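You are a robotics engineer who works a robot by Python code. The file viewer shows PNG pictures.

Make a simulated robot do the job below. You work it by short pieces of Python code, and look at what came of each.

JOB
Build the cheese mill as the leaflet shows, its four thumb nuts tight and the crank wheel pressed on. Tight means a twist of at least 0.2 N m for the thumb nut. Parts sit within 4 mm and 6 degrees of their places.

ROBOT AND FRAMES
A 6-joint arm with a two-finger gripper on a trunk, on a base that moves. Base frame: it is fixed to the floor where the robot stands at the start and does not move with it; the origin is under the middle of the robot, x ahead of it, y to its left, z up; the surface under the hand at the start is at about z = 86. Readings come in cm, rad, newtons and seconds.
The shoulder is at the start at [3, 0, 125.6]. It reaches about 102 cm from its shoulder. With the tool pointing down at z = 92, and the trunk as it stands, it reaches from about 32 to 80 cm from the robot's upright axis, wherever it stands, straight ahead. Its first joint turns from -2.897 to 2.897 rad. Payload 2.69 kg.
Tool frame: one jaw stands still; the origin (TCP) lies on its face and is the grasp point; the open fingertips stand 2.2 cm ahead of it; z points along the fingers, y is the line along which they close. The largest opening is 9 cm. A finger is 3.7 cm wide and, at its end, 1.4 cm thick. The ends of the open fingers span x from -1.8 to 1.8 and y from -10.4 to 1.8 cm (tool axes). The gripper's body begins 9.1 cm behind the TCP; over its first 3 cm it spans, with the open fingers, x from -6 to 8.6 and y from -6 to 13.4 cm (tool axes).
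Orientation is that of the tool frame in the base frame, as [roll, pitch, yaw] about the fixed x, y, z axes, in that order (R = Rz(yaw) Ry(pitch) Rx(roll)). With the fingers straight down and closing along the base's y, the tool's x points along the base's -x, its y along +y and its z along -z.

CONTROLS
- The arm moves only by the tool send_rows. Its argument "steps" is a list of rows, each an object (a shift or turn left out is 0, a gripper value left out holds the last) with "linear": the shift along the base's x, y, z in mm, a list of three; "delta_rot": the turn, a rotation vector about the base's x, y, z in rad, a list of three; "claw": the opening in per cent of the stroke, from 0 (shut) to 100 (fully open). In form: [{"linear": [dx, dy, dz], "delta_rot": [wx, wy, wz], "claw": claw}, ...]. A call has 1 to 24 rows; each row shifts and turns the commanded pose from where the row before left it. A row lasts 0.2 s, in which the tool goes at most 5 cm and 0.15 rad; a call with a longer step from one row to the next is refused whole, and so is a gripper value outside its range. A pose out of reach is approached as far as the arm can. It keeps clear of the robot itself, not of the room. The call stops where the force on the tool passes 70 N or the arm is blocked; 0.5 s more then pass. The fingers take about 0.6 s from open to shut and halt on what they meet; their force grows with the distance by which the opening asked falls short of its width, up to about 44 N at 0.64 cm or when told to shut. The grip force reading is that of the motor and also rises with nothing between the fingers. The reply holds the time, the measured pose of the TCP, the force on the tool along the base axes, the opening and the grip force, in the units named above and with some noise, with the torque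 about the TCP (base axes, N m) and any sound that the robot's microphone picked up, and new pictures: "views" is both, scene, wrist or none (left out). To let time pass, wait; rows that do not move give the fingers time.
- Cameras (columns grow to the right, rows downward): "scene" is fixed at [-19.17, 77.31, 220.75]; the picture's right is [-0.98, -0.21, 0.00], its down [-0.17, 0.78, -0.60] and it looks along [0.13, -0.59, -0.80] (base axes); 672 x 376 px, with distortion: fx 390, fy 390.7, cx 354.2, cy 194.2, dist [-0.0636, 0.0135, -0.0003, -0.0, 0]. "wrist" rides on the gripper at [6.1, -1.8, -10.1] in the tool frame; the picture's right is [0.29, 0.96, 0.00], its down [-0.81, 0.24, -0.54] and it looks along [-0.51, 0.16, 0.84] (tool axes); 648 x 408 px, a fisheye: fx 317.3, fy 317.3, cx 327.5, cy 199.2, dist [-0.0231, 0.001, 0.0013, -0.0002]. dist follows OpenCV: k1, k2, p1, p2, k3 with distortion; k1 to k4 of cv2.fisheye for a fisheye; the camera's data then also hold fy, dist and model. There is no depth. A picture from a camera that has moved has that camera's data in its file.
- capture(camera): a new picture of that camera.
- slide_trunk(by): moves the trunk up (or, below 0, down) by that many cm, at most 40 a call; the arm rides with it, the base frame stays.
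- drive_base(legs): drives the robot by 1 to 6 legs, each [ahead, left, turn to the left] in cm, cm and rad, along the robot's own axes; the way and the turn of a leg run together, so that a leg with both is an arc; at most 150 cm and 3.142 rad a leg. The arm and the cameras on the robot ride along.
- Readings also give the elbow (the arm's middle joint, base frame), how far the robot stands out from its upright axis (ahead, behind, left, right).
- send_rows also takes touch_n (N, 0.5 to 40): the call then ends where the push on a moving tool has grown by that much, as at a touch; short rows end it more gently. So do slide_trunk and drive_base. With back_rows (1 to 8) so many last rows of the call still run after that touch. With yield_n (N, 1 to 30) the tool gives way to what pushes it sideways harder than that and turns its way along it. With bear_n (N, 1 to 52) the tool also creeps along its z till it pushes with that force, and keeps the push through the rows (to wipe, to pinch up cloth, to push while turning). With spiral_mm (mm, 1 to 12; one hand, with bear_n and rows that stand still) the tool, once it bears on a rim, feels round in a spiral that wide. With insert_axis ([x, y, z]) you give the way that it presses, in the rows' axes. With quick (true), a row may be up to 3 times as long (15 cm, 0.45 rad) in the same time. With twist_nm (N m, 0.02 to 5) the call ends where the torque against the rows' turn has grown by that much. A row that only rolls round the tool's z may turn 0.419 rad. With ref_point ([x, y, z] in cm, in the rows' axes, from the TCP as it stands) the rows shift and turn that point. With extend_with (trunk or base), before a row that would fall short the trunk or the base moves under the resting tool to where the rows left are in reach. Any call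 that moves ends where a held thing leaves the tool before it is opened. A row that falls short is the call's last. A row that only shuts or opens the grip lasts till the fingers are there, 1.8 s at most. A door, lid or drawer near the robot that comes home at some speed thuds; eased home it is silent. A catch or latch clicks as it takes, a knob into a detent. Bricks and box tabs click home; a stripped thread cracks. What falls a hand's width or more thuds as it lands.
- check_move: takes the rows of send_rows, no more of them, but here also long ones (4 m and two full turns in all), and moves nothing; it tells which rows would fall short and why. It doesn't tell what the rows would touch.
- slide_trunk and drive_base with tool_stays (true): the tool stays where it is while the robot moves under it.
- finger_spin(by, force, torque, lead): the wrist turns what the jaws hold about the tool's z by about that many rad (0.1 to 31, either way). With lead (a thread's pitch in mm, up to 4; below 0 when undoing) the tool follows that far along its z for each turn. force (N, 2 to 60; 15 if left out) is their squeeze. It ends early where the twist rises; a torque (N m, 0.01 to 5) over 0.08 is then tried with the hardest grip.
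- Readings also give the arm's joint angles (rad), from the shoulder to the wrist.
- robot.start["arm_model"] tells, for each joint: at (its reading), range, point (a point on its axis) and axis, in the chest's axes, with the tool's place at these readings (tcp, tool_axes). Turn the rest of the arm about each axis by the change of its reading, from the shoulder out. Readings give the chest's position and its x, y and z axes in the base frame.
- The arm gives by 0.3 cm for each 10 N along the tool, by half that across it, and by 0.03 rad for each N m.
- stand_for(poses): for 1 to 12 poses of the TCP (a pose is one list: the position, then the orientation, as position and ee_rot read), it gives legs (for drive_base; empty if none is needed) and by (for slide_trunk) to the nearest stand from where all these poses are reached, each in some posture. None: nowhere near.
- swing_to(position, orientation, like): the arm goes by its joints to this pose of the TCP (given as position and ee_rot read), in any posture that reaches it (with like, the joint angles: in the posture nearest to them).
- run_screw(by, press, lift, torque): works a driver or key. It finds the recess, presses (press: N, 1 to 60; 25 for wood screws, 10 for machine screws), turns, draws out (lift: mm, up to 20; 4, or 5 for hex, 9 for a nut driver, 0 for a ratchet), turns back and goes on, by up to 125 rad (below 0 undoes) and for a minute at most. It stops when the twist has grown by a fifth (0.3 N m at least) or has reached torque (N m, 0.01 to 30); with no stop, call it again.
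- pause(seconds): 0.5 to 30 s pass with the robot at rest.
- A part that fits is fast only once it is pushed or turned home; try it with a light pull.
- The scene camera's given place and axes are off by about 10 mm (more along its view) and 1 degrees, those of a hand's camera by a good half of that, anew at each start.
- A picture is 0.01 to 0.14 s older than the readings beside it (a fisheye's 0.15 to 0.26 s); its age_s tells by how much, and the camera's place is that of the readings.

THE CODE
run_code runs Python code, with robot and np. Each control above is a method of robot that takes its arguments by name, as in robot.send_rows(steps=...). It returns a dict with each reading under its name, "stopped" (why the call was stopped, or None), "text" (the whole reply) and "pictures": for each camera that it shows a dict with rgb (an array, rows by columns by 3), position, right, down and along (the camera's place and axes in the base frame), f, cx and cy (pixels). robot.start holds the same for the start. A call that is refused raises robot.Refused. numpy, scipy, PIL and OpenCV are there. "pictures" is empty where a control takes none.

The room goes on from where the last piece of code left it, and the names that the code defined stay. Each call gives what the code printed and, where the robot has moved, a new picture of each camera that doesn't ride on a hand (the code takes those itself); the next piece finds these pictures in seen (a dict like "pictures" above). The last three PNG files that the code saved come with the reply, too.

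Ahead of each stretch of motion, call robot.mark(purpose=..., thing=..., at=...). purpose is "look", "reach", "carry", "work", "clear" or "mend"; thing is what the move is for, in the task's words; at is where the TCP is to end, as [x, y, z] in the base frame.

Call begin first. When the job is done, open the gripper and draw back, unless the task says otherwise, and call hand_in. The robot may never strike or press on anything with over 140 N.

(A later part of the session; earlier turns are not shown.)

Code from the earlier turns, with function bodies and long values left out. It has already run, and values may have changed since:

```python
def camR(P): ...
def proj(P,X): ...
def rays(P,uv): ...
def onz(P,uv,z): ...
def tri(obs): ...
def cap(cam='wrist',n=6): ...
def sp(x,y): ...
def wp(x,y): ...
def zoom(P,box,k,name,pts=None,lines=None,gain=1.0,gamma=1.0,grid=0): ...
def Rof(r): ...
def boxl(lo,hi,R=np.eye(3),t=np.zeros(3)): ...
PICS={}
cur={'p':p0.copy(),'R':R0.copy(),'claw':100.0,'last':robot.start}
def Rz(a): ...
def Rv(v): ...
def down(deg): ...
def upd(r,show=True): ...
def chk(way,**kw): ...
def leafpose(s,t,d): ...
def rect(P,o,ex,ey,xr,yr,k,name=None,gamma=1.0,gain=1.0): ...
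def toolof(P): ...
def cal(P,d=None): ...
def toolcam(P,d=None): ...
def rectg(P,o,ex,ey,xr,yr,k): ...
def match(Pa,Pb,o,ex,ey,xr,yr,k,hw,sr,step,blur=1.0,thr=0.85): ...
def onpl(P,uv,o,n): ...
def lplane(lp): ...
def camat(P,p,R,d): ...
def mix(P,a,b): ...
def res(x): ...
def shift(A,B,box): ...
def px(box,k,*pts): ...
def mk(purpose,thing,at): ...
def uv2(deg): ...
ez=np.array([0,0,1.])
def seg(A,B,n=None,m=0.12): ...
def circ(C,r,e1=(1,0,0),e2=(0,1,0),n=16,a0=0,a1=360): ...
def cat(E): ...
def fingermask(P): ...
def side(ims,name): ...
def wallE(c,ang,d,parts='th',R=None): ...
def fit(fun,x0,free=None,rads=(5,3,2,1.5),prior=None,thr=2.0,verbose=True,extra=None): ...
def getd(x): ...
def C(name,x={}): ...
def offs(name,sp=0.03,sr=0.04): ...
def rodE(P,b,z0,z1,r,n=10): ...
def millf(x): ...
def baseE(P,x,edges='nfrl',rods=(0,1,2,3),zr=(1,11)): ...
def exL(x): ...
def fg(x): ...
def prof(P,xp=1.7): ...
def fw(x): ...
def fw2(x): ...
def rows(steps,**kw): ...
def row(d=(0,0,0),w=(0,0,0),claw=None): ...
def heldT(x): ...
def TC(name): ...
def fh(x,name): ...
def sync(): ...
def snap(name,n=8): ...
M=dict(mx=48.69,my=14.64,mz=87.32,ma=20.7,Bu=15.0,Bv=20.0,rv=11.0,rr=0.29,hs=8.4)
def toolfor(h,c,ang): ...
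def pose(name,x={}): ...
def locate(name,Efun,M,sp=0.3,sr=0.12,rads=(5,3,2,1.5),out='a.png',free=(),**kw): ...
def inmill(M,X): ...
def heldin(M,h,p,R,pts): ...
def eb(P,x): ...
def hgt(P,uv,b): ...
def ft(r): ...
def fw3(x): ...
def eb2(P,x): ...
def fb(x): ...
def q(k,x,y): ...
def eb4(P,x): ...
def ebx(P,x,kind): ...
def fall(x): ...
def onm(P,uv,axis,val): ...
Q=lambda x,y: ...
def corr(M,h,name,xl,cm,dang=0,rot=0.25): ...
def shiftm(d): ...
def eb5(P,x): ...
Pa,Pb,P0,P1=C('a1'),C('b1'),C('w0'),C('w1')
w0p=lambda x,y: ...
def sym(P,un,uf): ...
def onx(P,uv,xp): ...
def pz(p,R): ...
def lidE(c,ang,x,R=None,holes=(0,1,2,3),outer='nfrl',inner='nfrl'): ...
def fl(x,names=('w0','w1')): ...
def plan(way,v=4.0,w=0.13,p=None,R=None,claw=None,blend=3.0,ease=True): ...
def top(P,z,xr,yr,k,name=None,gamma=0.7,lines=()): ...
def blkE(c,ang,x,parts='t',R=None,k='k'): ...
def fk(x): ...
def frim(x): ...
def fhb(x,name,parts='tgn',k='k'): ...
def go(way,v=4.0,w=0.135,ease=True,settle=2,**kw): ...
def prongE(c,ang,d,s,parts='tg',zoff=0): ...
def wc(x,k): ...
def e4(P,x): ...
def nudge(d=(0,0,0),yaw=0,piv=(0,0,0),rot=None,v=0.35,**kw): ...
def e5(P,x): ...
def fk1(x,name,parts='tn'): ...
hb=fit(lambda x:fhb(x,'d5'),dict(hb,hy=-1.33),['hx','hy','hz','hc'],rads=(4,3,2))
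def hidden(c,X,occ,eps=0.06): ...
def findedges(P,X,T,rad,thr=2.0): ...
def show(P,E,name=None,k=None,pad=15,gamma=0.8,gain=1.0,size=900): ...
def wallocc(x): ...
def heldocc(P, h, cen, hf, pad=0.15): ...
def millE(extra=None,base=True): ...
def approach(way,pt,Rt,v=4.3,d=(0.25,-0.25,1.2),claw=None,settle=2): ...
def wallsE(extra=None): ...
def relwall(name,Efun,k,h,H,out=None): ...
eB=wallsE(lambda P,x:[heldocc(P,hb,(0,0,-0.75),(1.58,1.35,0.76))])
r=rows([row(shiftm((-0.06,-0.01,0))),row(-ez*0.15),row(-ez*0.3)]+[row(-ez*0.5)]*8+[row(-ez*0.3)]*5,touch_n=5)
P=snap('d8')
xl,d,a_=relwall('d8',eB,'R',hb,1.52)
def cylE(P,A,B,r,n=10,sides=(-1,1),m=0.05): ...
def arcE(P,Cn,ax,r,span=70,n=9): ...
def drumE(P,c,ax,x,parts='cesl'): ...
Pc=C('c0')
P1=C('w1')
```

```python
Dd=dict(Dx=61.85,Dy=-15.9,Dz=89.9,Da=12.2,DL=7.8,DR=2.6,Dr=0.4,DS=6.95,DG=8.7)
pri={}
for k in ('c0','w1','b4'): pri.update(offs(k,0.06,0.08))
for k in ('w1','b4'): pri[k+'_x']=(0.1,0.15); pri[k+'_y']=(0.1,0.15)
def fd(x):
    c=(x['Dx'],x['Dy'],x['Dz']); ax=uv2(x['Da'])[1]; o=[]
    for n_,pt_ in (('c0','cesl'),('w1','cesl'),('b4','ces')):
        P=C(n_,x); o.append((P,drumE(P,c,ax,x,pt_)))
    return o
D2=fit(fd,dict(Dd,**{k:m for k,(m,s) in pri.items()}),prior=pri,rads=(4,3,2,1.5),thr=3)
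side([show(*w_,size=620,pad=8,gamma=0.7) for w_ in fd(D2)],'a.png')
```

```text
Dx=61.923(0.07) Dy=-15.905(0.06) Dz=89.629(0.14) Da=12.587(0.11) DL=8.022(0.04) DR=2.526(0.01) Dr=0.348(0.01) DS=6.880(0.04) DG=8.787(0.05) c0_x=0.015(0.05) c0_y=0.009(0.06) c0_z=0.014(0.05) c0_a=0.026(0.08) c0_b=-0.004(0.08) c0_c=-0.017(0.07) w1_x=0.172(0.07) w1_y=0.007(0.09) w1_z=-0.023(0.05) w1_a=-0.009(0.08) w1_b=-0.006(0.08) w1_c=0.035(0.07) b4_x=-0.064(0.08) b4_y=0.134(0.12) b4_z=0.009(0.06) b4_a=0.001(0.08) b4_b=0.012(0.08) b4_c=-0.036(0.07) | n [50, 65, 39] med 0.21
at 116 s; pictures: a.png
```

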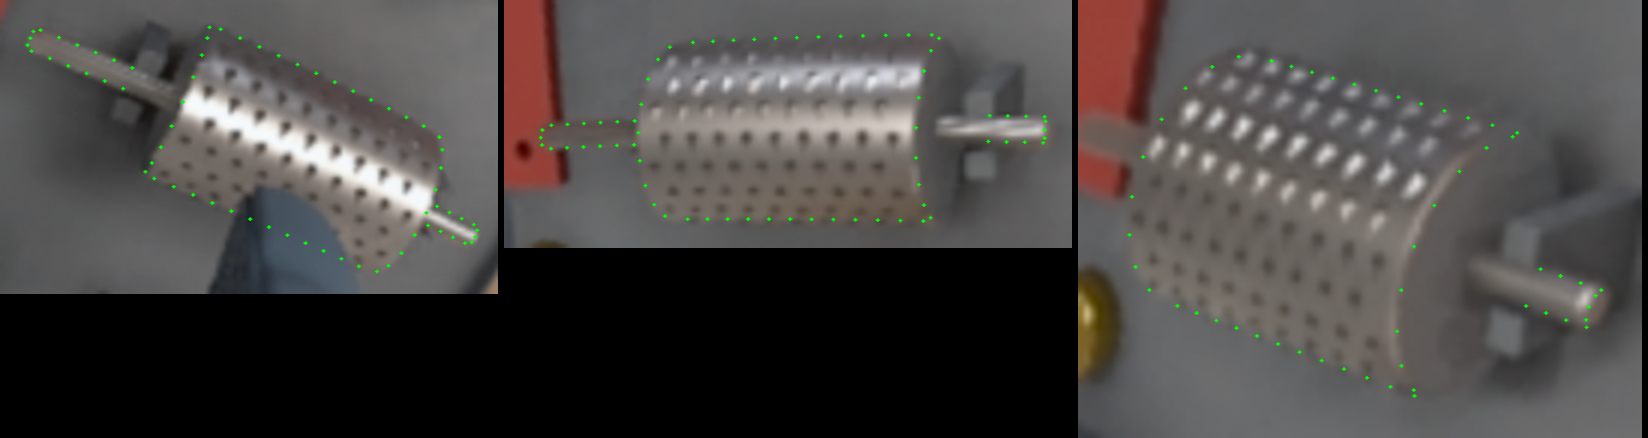

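```python
Dd={k:D2[k] for k in Dd}; Dd['Dz']=89.7
u,v=uv2(M['ma']); p=cur['p'].copy()
mk('clear','bearing',p+ez*8)
rows([row(ez*0.05,claw=38),row(v*0.3,claw=42),row(ez*1.5),row(ez*3),row(ez*3)])
Dc=np.array([Dd['Dx'],Dd['Dy'],Dd['Dz']]); ud,vd=uv2(102.6)
tg=Dc+vd*(2.52+0.35)-ez*0.5
mk('reach','grater drum',tg)
go([(np.array([55,-4,104]),down(55),60),(tg+ez*9,down(95),70),(tg+ez*6,down(102.6),70)])
P=snap('e1'); zoom(P,(0,0,648,408),3,'a.png',gamma=0.7);
```

```text
t 118.0 p [49.86, 10.89, 104.17] rot [-3.137, -0.002, -2.783] F [-0.1, -0.5, 0.5] T [-0.03, -0.02, 0.02] w 3.81 ff 0.1 stop None
    joints allow a turn about the tool's z of: [2.443, -3.491]
    tool [ 49.868  10.917 104.139]
t 121.3 p [59.13, -16.5, 95.49] rot [3.139, -0.002, -1.356] F [0.6, 0.1, -0.4] T [0.02, 0.01, -0.03] w 6.26 ff 0.1 stop None
    mean force: [0.06, -0.29, 0.38] | joints allow a turn about the tool's z of: [4.363, -1.396]
    tool [ 59.181 -16.512  95.39 ] err [0.06 0.02 0.19] [-0.09  0.1  -0.27] q [-0.307, 0.742, 0.0, 2.032, -0.002, 0.368, -1.475]
at 121 s; pictures: scene, a.png
```

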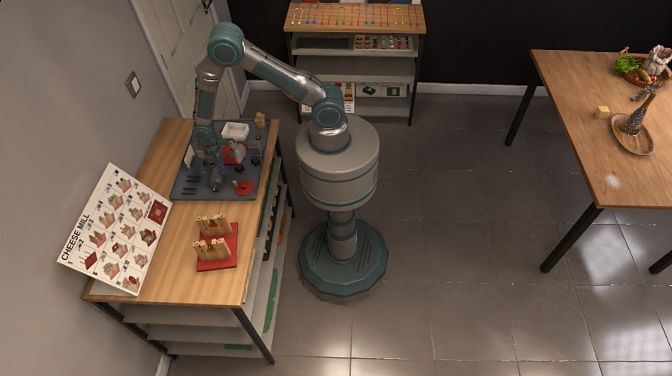

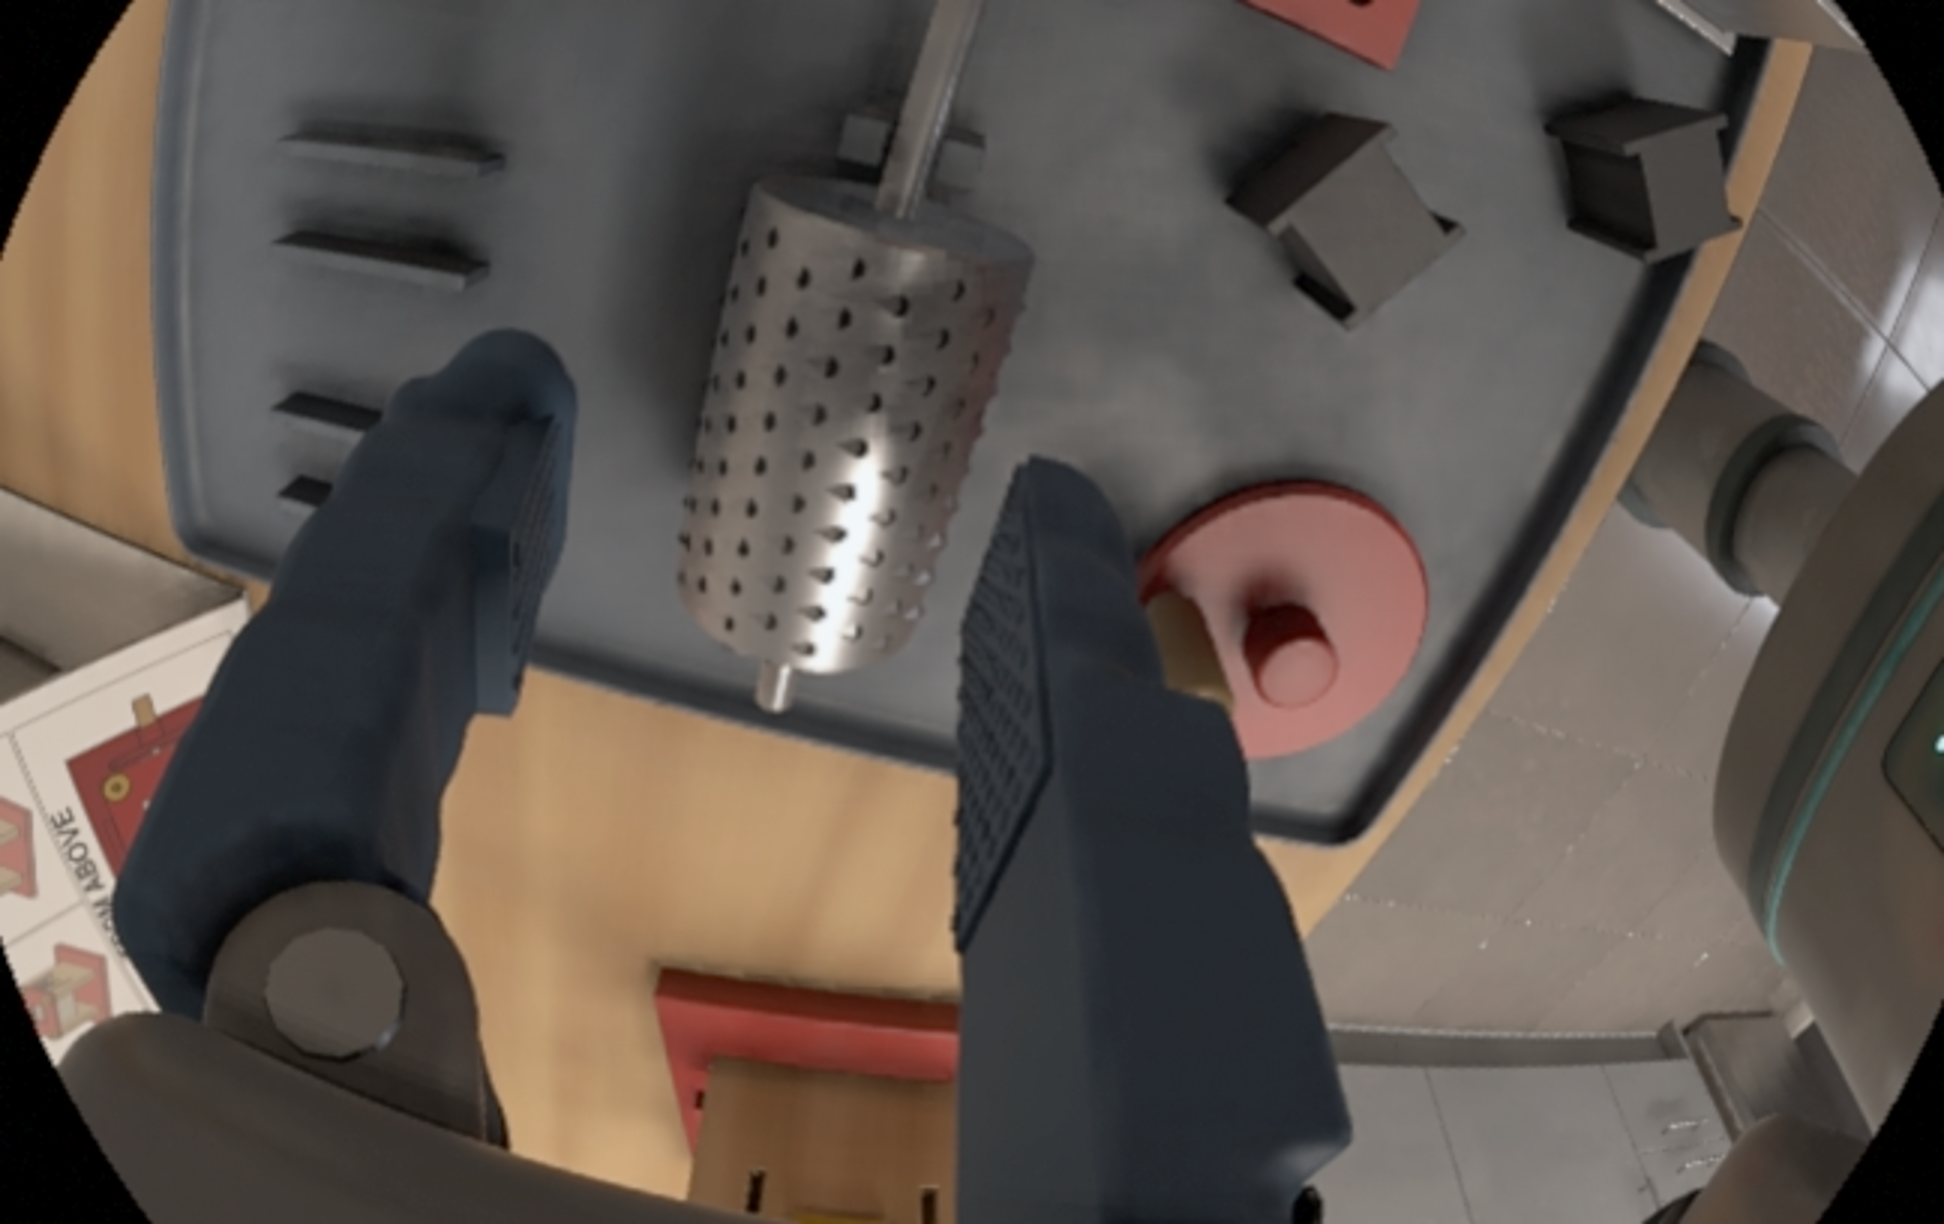

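```python
pri={}
for k in ('c0','e1'): pri.update(offs(k,0.06,0.08))
def fd(x):
    c=(x['Dx'],x['Dy'],x['Dz']); ax=uv2(x['Da'])[1]; o=[]
    for n_ in ('e1','c0'):
        P=C(n_,x); o.append((P,drumE(P,c,ax,x,'cesl')))
    return o
D2=fit(fd,dict(Dd,**{k:m for k,(m,s) in pri.items()}),prior=pri,rads=(4,3,2,1.5),thr=3)
show(*fd(D2)[0],'a.png',size=1000,pad=8,gamma=0.7)
Dd={k:D2[k] for k in Dd}
Dc=np.array([Dd['Dx'],Dd['Dy'],Dd['Dz']])-[D2['e1_x'],D2['e1_y'],D2['e1_z']]; ud,vd=uv2(Dd['Da']+90)
tg=Dc+vd*(Dd['DR']+0.35)-ez*0.5; print(tg)
```

```text
Dx=61.878(0.05) Dy=-16.040(0.07) Dz=89.913(0.16) Da=12.408(0.09) DL=7.891(0.06) DR=2.512(0.02) Dr=0.356(0.01) DS=6.833(0.06) DG=8.685(0.06) c0_x=0.019(0.05) c0_y=-0.016(0.04) c0_z=0.010(0.06) c0_a=0.011(0.08) c0_b=-0.007(0.08) c0_c=-0.031(0.07) e1_x=-0.019(0.05) e1_y=0.016(0.04) e1_z=-0.010(0.06) e1_a=-0.011(0.08) e1_b=0.001(0.08) e1_c=0.029(0.07) | n [53, 50] med 0.14
[ 59.102 -16.671  89.423]
at 121 s; pictures: a.png
```

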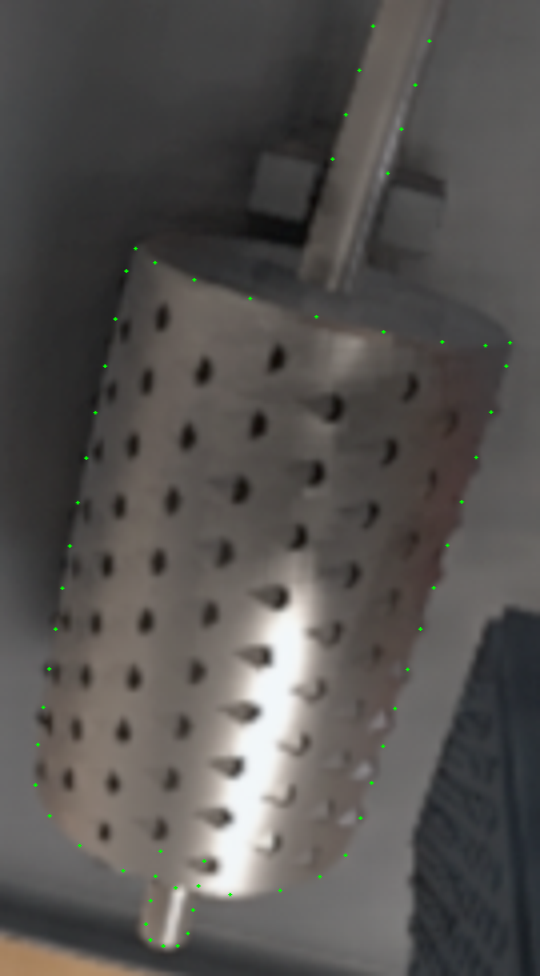

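```python
mk('reach','grater drum',tg)
go([(tg,down(Dd['Da']+90),66)],v=2.5)
P=snap('e2')
# held frame of the drum: u along the tool's -x (short end), v = tool y
def fhd(x,name,parts='cesl'):
    c,R=heldT(x); T=TC(name); return [(T,drumE(T,c,R[:,0],x,parts))]
hd=fit(lambda x:fhd(x,'e2'),dict(Dd,hx=0,hy=-2.86,hz=-0.5,ha=0,hb=0,hc=0),['hx','hy','hz','hb','hc'],rads=(6,4,2),thr=3)
a=show(*fhd(hd,'e2')[0],size=800,gamma=0.7)
gap=-hd['hy']-2.5; print(gap)
assert 0<gap<0.7
rows([row(-vd*(gap-0.03),claw=60),row(claw=0),row()])
P=snap('e3'); hd=fit(lambda x:fhd(x,'e3'),dict(hd,hy=-2.5),['hx','hy','hz','hb','hc'],rads=(6,4,2),thr=3)
side([a,show(*fhd(hd,'e3')[0],size=800,gamma=0.7)],'a.png')
```

```text
t 122.8 p [58.96, -16.78, 89.32] rot [-3.141, -0.004, -1.346] F [0.7, 0.8, -0.2] T [0.02, -0.02, 0.04] w 6.0 ff 0.0 stop None
    mean force: [-0.14, -0.24, -0.1] | joints allow a turn about the tool's z of: [4.538, -1.571]
    tool [ 58.918 -16.776  89.334] err [-0.18 -0.11 -0.09] [-0.23 -0.03  0.44] q [-0.304, 0.878, 0.0, 2.0, -0.01, 0.262, -1.478]
hx=-0.043(0.02) hy=-2.915(0.01) hz=-0.474(0.02) hb=-0.807(0.18) hc=0.345(0.06) | n [47] med 0.31
0.41534258302925764
t 123.9 p [59.42, -16.7, 89.34] rot [3.14, -0.004, -1.348] F [0.1, -0.8, 0.7] T [0.01, -0.03, -0.03] w 5.06 ff 43.9 stop None
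    mean force: [-0.15, -0.25, 0.84] | joints allow a turn about the tool's z of: [4.538, -1.571]
    tool [ 59.43  -16.665  89.297]
hx=0.013(0.02) hy=-2.482(0.01) hz=-0.457(0.02) hb=-0.942(0.17) hc=-0.009(0.06) | n [44] med 0.29
at 124 s; pictures: scene, a.png
```

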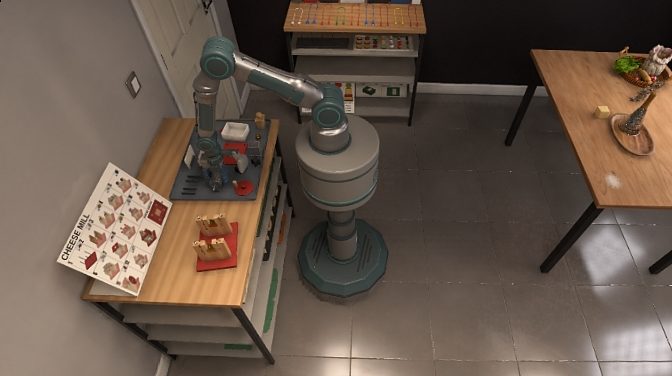

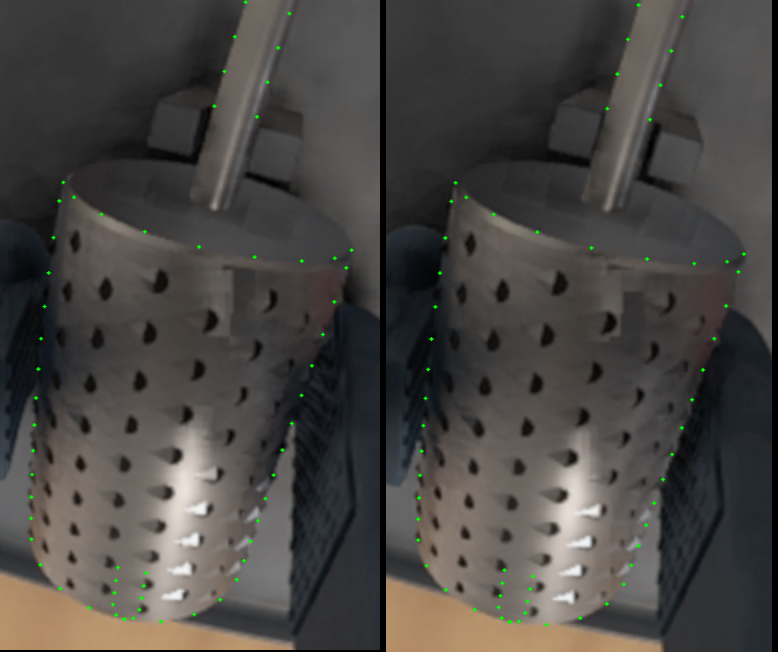

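```python
tl=np.degrees(np.arcsin((cur['R']@np.array([1.,0,0]))[2])); print('tool x tilt',tl)
hd=fit(lambda x:fhd(x,'e3','cel'),dict(hd,hb=-tl*1.0),['hx','hy','hz','hc'],rads=(3,2),thr=3)
print((cur['R']@heldT(hd)[1])[:,0])
f=millf(M)
pt,Rt=toolfor(hd,f(-0.12,-0.03,99.1-87.5),M['ma']+0.1+90)
mk('carry','grater drum',pt-ez*3.4)
p=cur['p']
approach([(p+ez*3,None),(p+np.array([-2,5,13.5]),down(105)),(pt+np.array([2,-6,6.5]),Rt),(pt+ez*5.5,Rt)],pt,Rt,v=3.8,d=(0.1,-0.1,1.2))
P=snap('e4'); zoom(P,(0,0,648,408),3,'a.png',gamma=0.7);
```

```text
tool x tilt 0.20953372689889155
hx=0.049(0.01) hy=-2.486(0.01) hz=-0.506(0.01) hc=0.115(0.07) | n [38] med 0.25
[-0.22   0.976 -0.   ]
t 128.0 p [46.28, 13.48, 98.61] rot [-3.14, 0.004, -1.216] F [0.7, -0.1, -1.8] T [-0.01, 0.06, 0.02] w 5.06 ff 43.9 stop None
    mean force: [0.49, 0.23, -1.67] | joints allow a turn about the tool's z of: [4.014, -1.92]
    tool [46.338 13.491 98.541] err [ 0.06 -0.12 -0.05] [ 0.41  0.05 -0.36] q [-0.934, 0.773, 0.0, 1.794, 0.003, 0.567, -0.993]
at 128 s; pictures: scene, a.png
```

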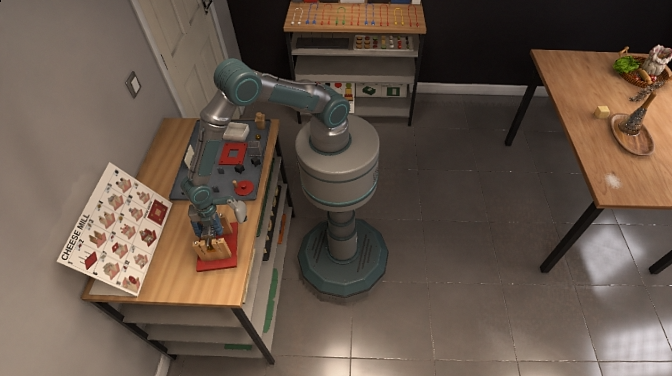

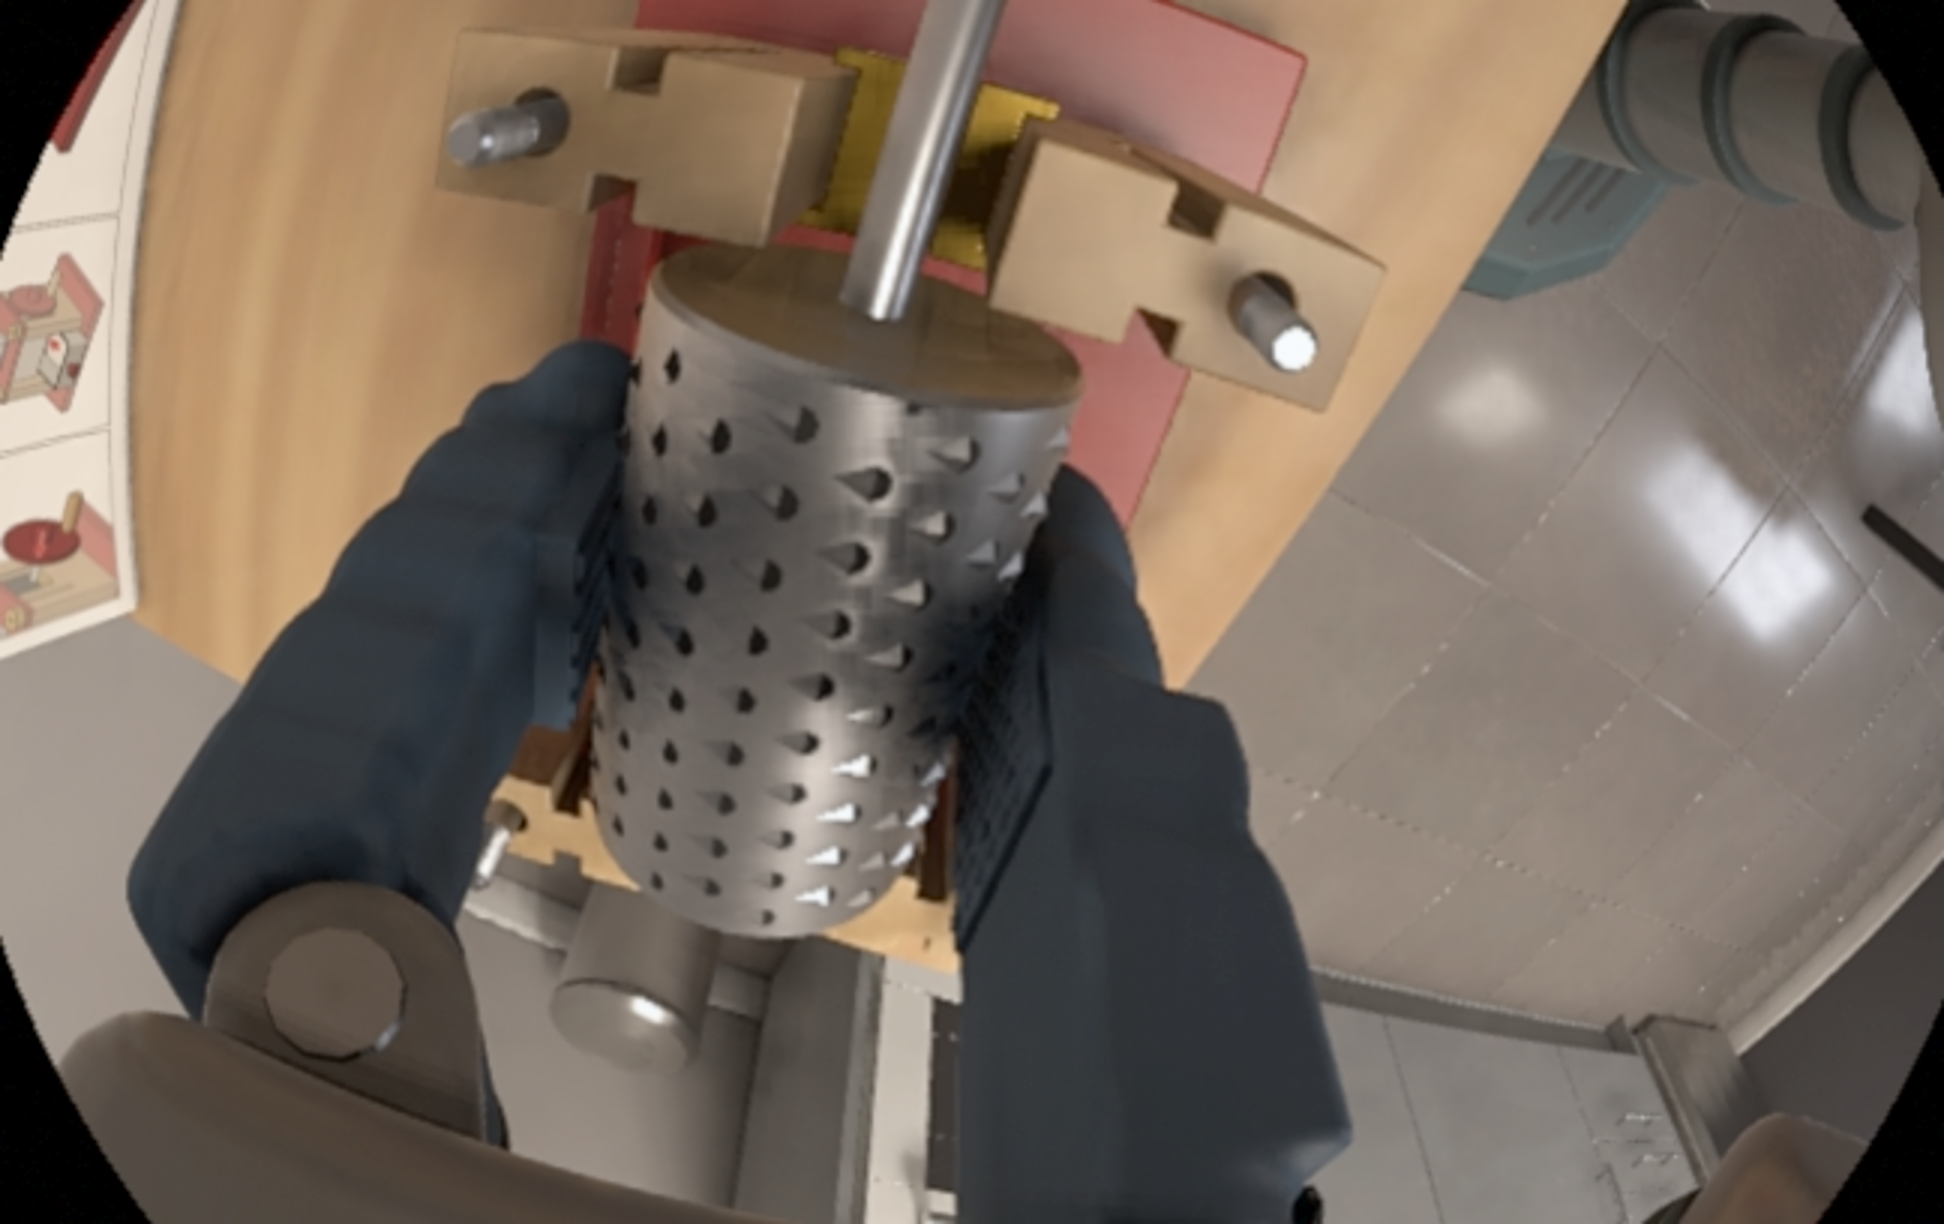

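```python
def fhd2(x,name):
    c,R=heldT(x); T=TC(name); ax=R[:,0]
    return [(T,drumE(T,c,ax,x,'cl')+[arcE(T,c+ax*x['DL']/2,ax,x['DR'],60),circ(c-ax*x['DL']/2,x['DR'],R[:,1],R[:,2],30)])]
hd2=fit(lambda x:fhd2(x,'e4'),hd,['hx','hy','hz','hc','DL','Dr'],rads=(3,2,1.5),thr=3)
a=show(*fhd2(hd2,'e4')[0],size=900,gamma=0.7)
eD=wallsE(lambda P,x:[heldocc(P,hd,(0,0,0),(3.95,2.5,2.5),0.05),heldocc(P,hd,(-4,0,0),(4.8,0.4,0.4))])
xl,d,a_=relwall('e4',eD,'R',hd2,0)
def fkr(x):
    P=C('e4',x); P['occ']=wallocc(x)+[heldocc(P,hd,(0,0,0),(3.95,2.5,2.5),0.05),heldocc(P,hd,(-4,0,0),(4.8,0.4,0.4))]
    f=millf(x); c=f(x['qu'],x['qv'],x['WT']-3.47); uu,vv=uv2(x['ma']+x['Ra']); E=[]
    for s in (-1,1):
        for t in (-1,1): E.append(seg(c+uu*s*0.6+vv*t*x['kL']/2,c+uu*s*1.55+vv*t*x['kL']/2,6))
        E.append(seg(c+uu*s*1.575-vv*1.3,c+uu*s*1.575-vv*1.08,2))
    return [(P,E)]
xq=fit(fkr,dict(xl,qu=xl['Ru'],qv=xl['Rv'],kL=2.68),['qu','qv','kL'],rads=(4,2))
P=C('e4',xl); side([a,show(P,eD(P,xl),size=1100)],'a.png'); show(*fkr(xq)[0],'b.png',size=800)
print(*heldin(M,hd2,*pose('e4',xl),[(-hd2['DL']/2,0,-2.5),(-hd2['DL']/2,0,0),(-5.45,0,0),(5.45,0,0),(hd2['DL']/2,0,0)]))
```

```text
hx=0.004(0.02) hy=-2.500(0.01) hz=-0.452(0.02) hc=0.223(0.06) DL=7.976(0.03) Dr=0.348(0.01) | n [47] med 0.24
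held bottom - slot mouth [ 0.009  5.284 -0.155] angles [ 0.265 -0.316 89.448] walls [-0.111  5.47   0.802 -0.123 -5.472 -0.118] off [-0.009 -0.038  0.05  -0.049  0.055 -0.304]
qu=-0.175(0.01) qv=-5.467(0.00) kL=2.679(0.01) | n [25] med 0.15
[[-0.159 -4.159  9.019]
 [-0.161 -4.175 11.519]
 [-0.178 -5.637 11.51 ]
 [-0.05   5.262 11.58 ]
 [-0.067  3.8   11.571]] [ 0.265 -0.316 89.33 ]
at 128 s; pictures: a.png, b.png
```

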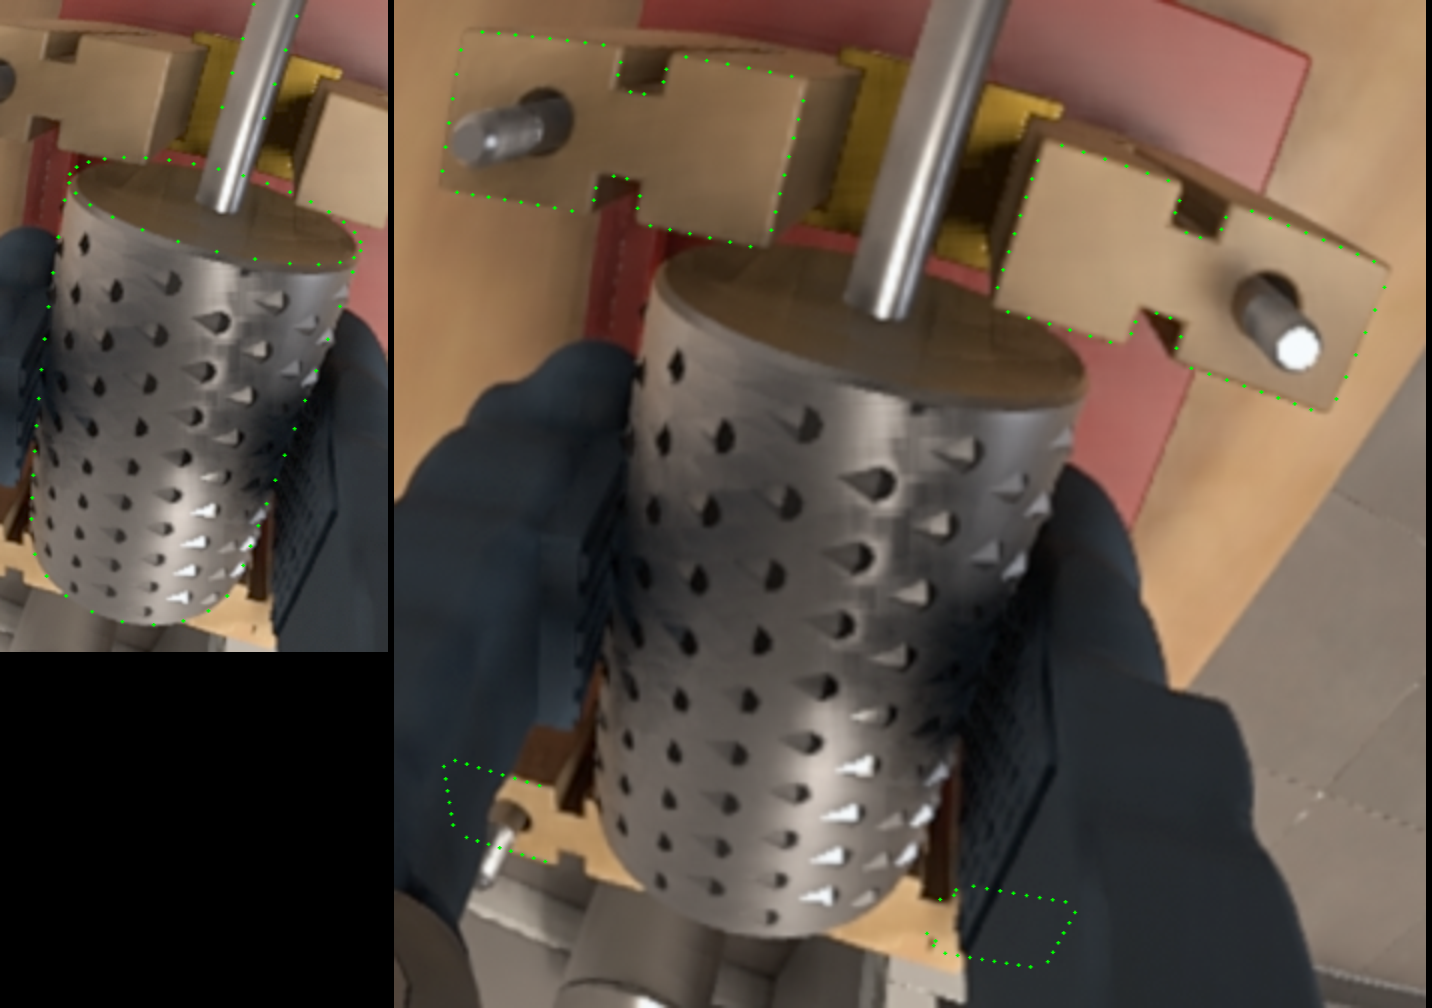

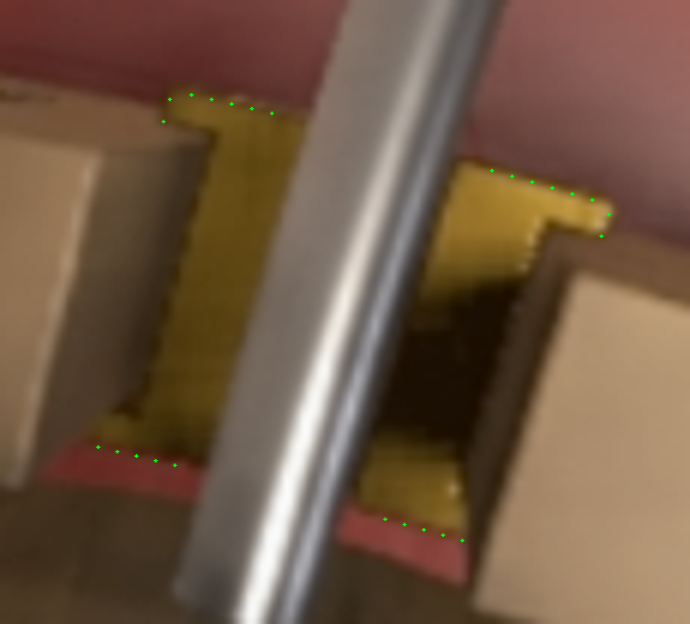

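```python
nudge((-0.07,0.13,-0.5),0.6,(0,-2.5,-0.45),v=0.2)
def dcheck(n_):
    snap(n_); xl,d,a_=relwall(n_,eD,'R',hd2,0)
    X,a_=heldin(M,hd2,*pose(n_,xl),[(-hd2['DL']/2,0,-2.5),(-5.45,0,0),(5.45,0,0)]); X=X-[xl['Ru']+0.123,xl['Rv']+5.472,0]; print(X,a_); return X
X=dcheck('e5')
```

```text
t 129.3 p [46.19, 13.6, 98.1] rot [3.14, 0.003, -1.208] F [0.1, -0.3, -1.5] T [-0.01, 0.1, 0.01] w 5.06 ff 43.9 stop None
    mean force: [-0.13, -0.35, -1.71] | joints allow a turn about the tool's z of: [4.014, -1.92]
    tool [46.157 13.652 98.04 ] err [-0.08  0.09 -0.  ] [-0.13  0.15 -0.11] q [-0.937, 0.782, 0.0, 1.791, 0.003, 0.565, -1.0]
held bottom - slot mouth [-0.042  5.494 -0.564] angles [ 0.373 -0.158 89.931] walls [-0.118  5.475  0.864 -0.13  -5.471 -0.137] off [ 0.049 -0.042  0.15  -0.013  0.052 -0.333]
[[-0.186 -3.951  8.613]
 [-0.185 -5.428 11.104]
 [-0.146  5.472 11.168]] [ 0.373 -0.158 89.794]
at 129 s; pictures: scene
```

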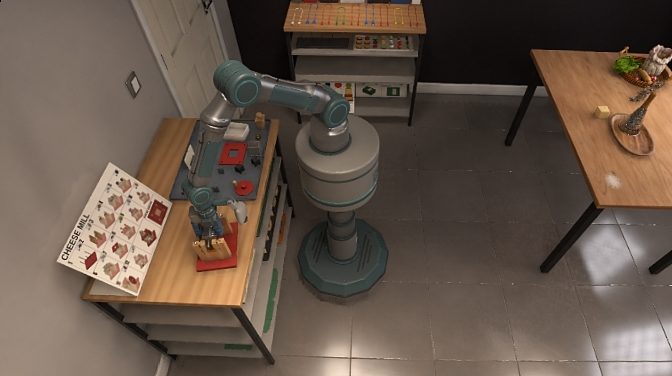

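```python
r=rows([row(shiftm((0,-0.045,-0.1)))]+[row(-ez*0.3)]*2+[row(-ez*0.45)]*4+[row(-ez*0.25)]*5,touch_n=5); ft(r)
X=dcheck('e6'); zoom(PICS['e6'],(100,0,500,330),4,'a.png',gamma=0.7);
```

```text
t 130.6 p [46.22, 13.56, 97.78] rot [-3.139, 0.007, -1.211] F [1.1, 0.0, 0.2] T [0.05, -0.01, -0.04] w 5.06 ff 43.0 stop stopped in row 4: the force on the tool changed by as much as was asked; the commanded pose now lies on the row's line, as far along as the tool got
    joints allow a turn about the tool's z of: [4.014, -1.92] | stopped in row 4: the force on the tool changed by as much as was asked; the commanded pose now lies on the row's line, as far along as the tool got
    tool [46.218 13.595 97.824]
    mill F [ 1.03  -0.385  0.2  ] T [ 0.043 -0.027 -0.04 ]
held bottom - slot mouth [ 0.042  5.456 -0.823] angles [ 0.395 -0.542 89.893] walls [-0.152  5.534  0.046 -0.112 -5.524  0.06 ] off [ 0.119 -0.039  0.097 -0.016  0.032  0.027]
[[-0.08  -3.977  8.335]
 [-0.086 -5.465 10.82 ]
 [-0.077  5.434 10.934]] [ 0.395 -0.542 89.953]
at 131 s; pictures: scene, a.png
```

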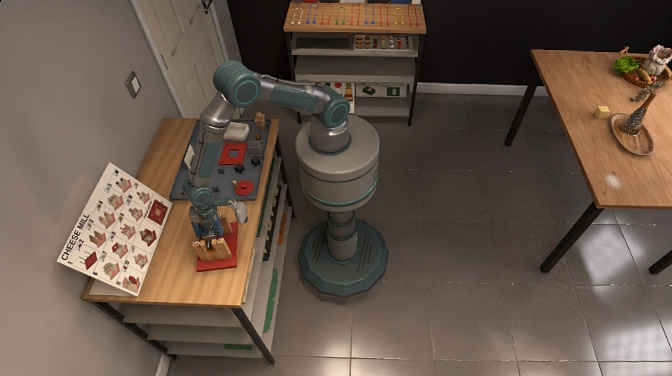

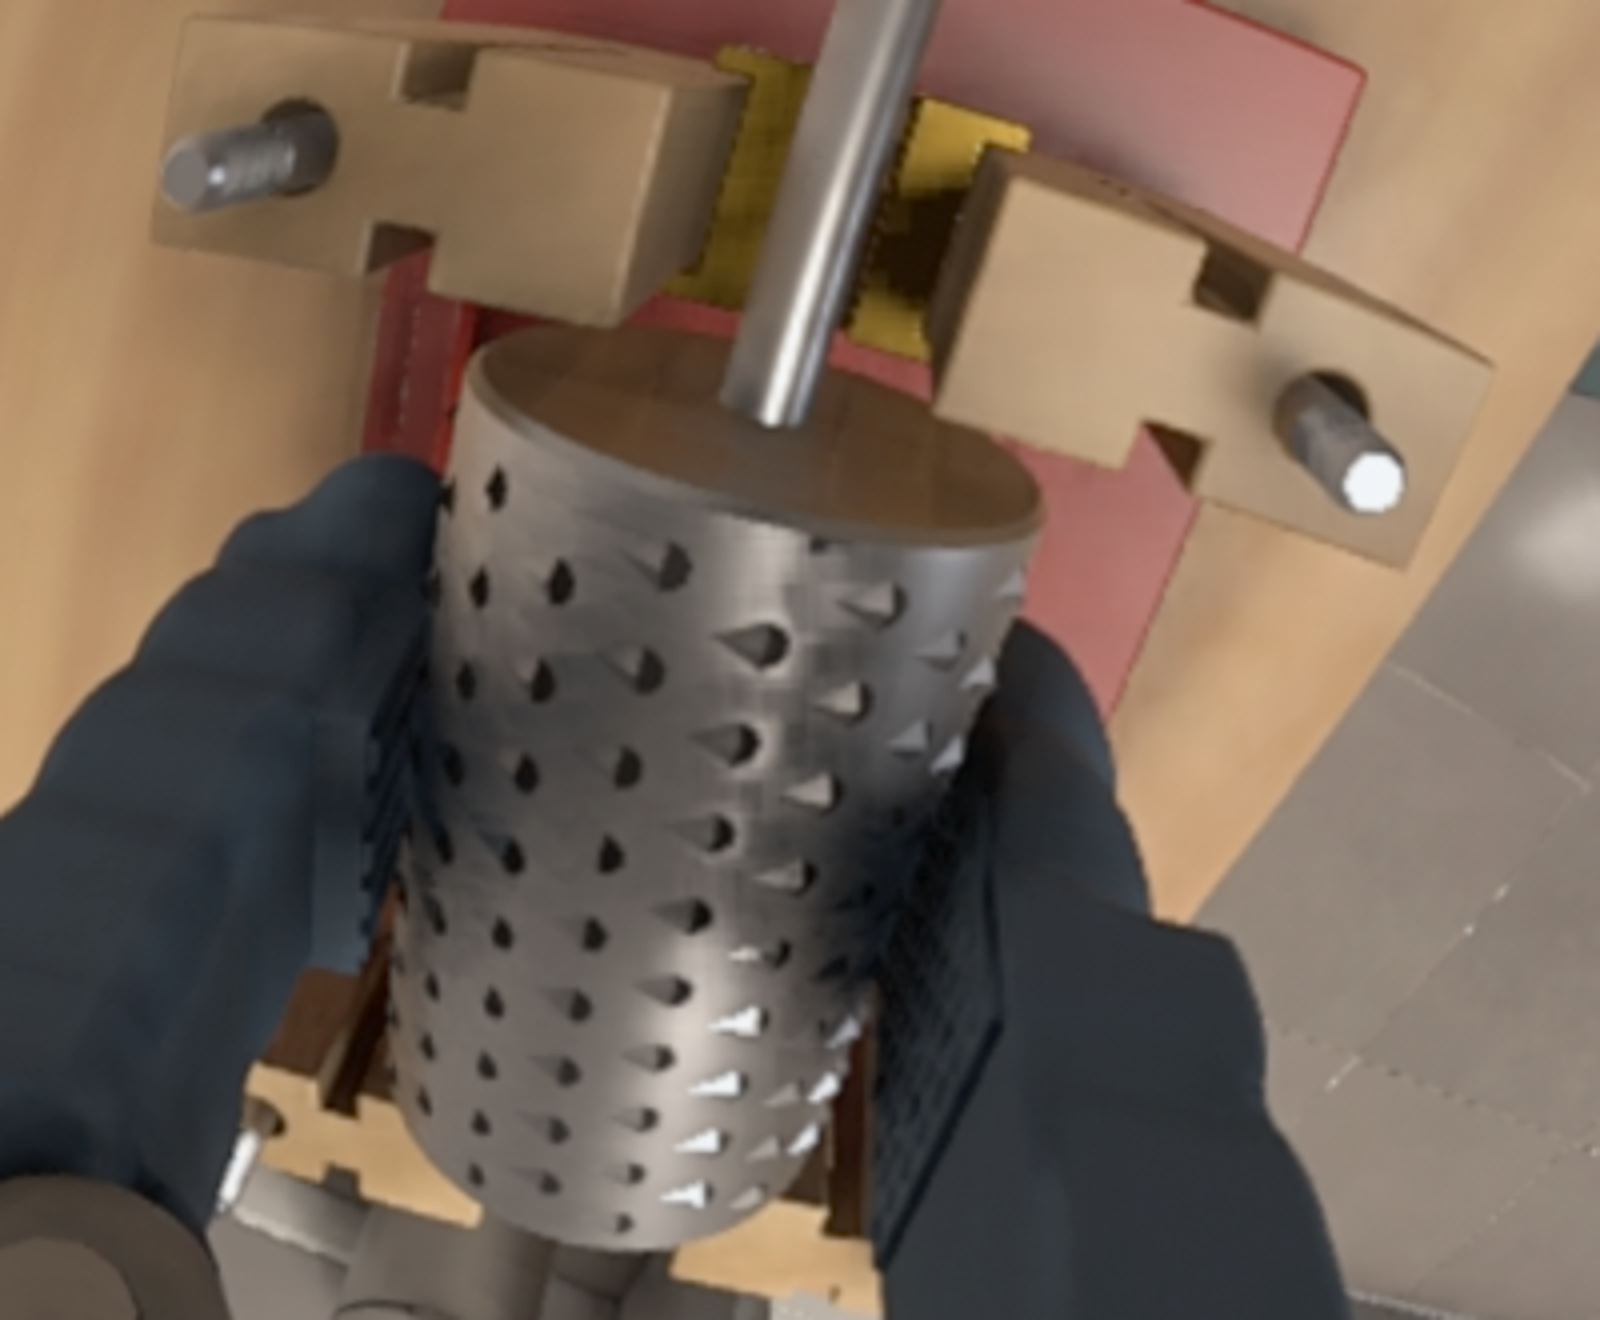

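```python
r=rows([row(shiftm((-0.02,-0.03,0.12))),row(shiftm((-0.03,-0.09,0))),row(-ez*0.15)]+[row(-ez*0.3)]*2+[row(-ez*0.45)]*3+[row(-ez*0.25)]*5,touch_n=5); ft(r)
X=dcheck('e7'); zoom(PICS['e7'],(100,0,500,330),4,'a.png',gamma=0.7);
```

```text
t 133.7 p [46.09, 13.54, 95.47] rot [3.141, -0.006, -1.198] F [1.4, -0.4, -1.0] T [-0.04, 0.0, 0.02] w 5.06 ff 43.6 stop stopped in row 13: the force on the tool changed by as much as was asked; the commanded pose now lies on the row's line, as far along as the tool got
    joints allow a turn about the tool's z of: [4.014, -1.92] | stopped in row 13: the force on the tool changed by as much as was asked; the commanded pose now lies on the row's line, as far along as the tool got
    tool [46.188 13.479 95.374]
    mill F [ 1.171 -0.865 -1.   ] T [-0.037  0.014  0.02 ]
held bottom - slot mouth [-0.045  5.342 -3.322] angles [ 0.06   0.174 90.281] walls [-0.15   5.507  0.175 -0.11  -5.494  0.175] off [ 0.107 -0.058  0.059  0.006  0.042 -0.13 ]
[[-0.143 -4.121  5.883]
 [-0.125 -5.58   8.385]
 [-0.211  5.319  8.372]] [ 0.06   0.174 90.456]
at 134 s; pictures: scene, a.png
```

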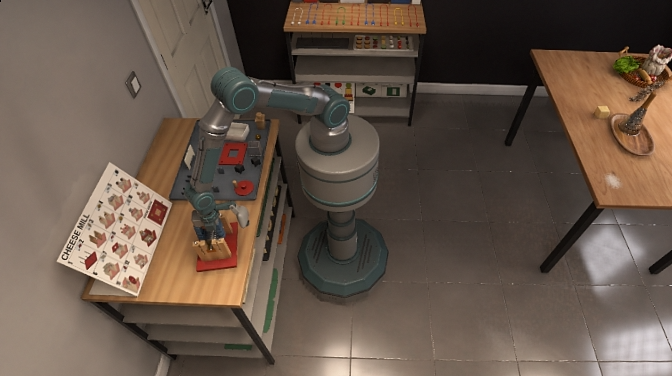

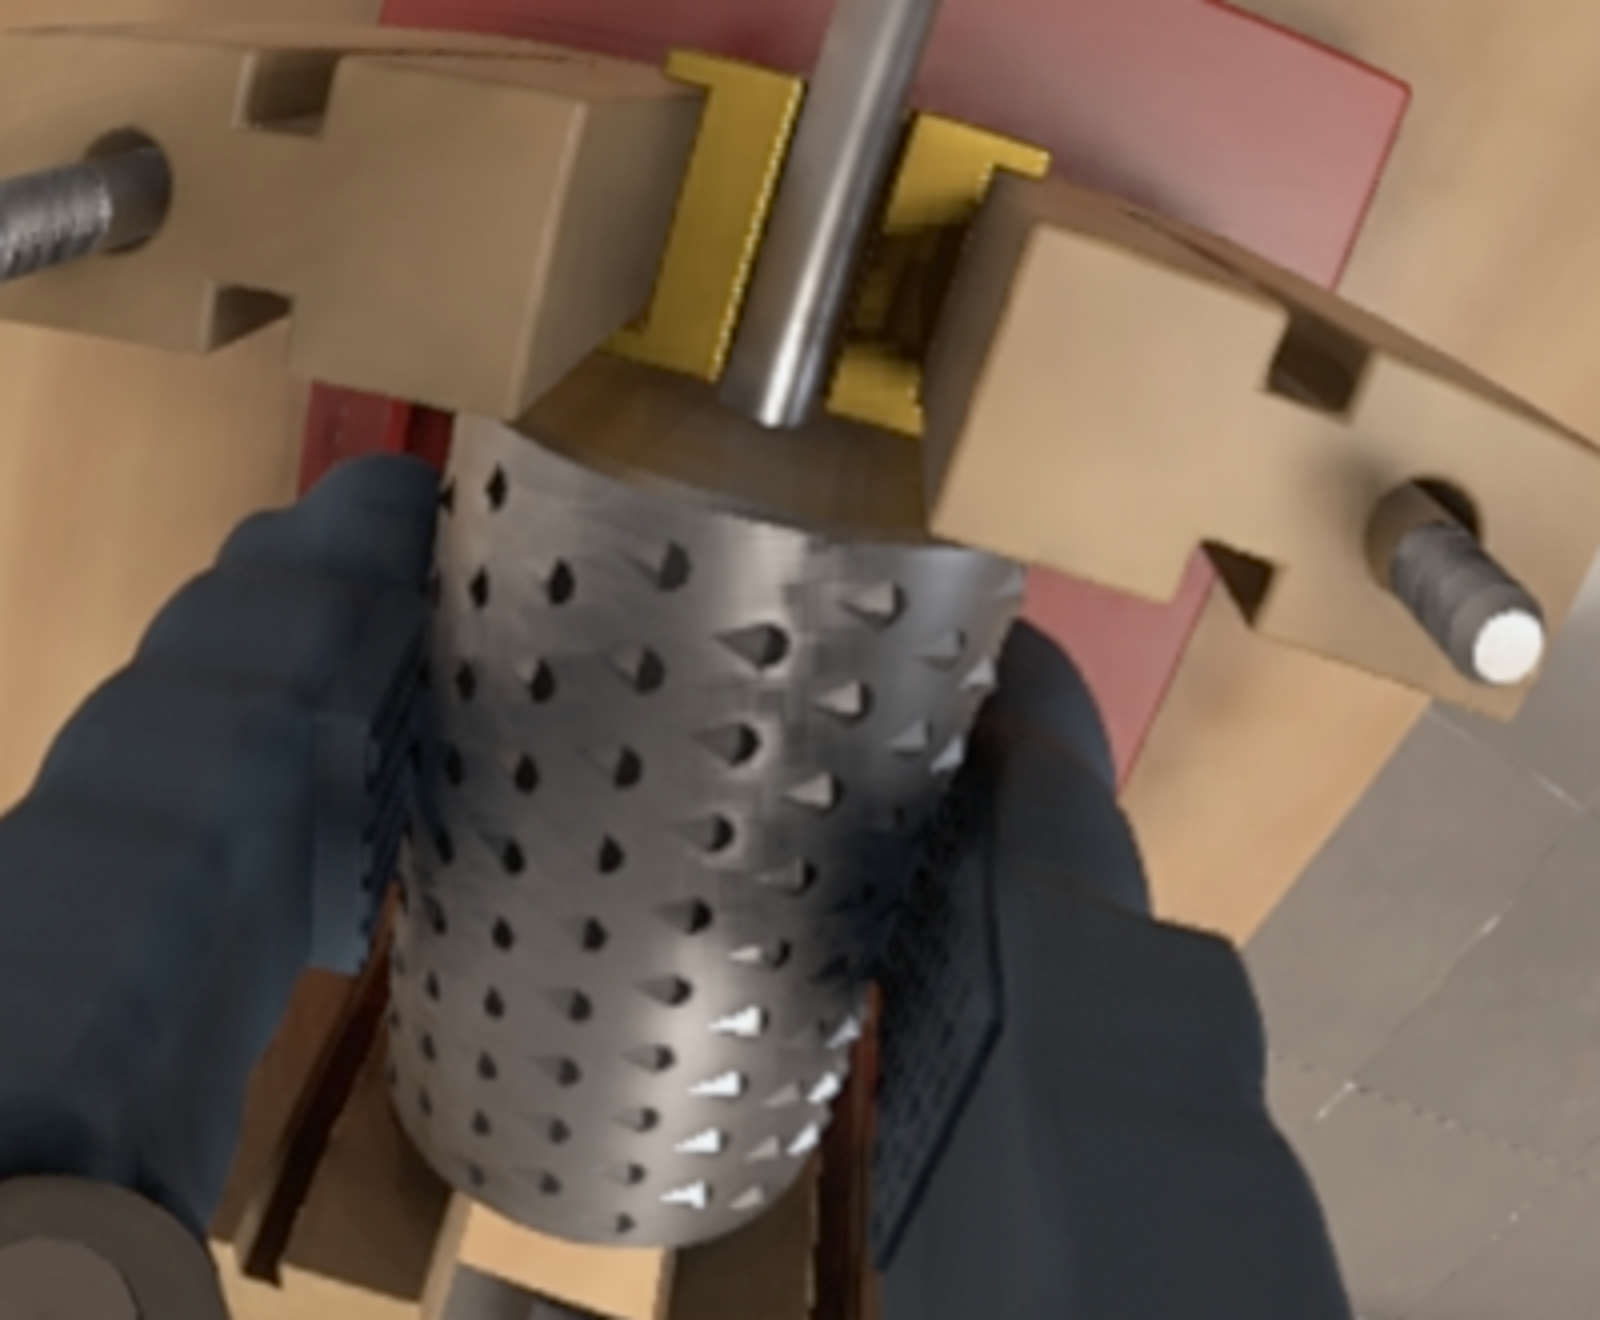

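```python
Pe=C('e1')
zoom(Pe,(395,20,595,120),9,'a.png',gamma=0.45)
side([top(Pe,89.75,(45,60),(-34,-20),45,gamma=0.5),top(Pc,89.75,(45,60),(-34,-20),45,gamma=0.5),top(P0,89.75,(45,60),(-34,-20),45,gamma=0.5)],'b.png')
```

```text
at 134 s; pictures: a.png, b.png
```

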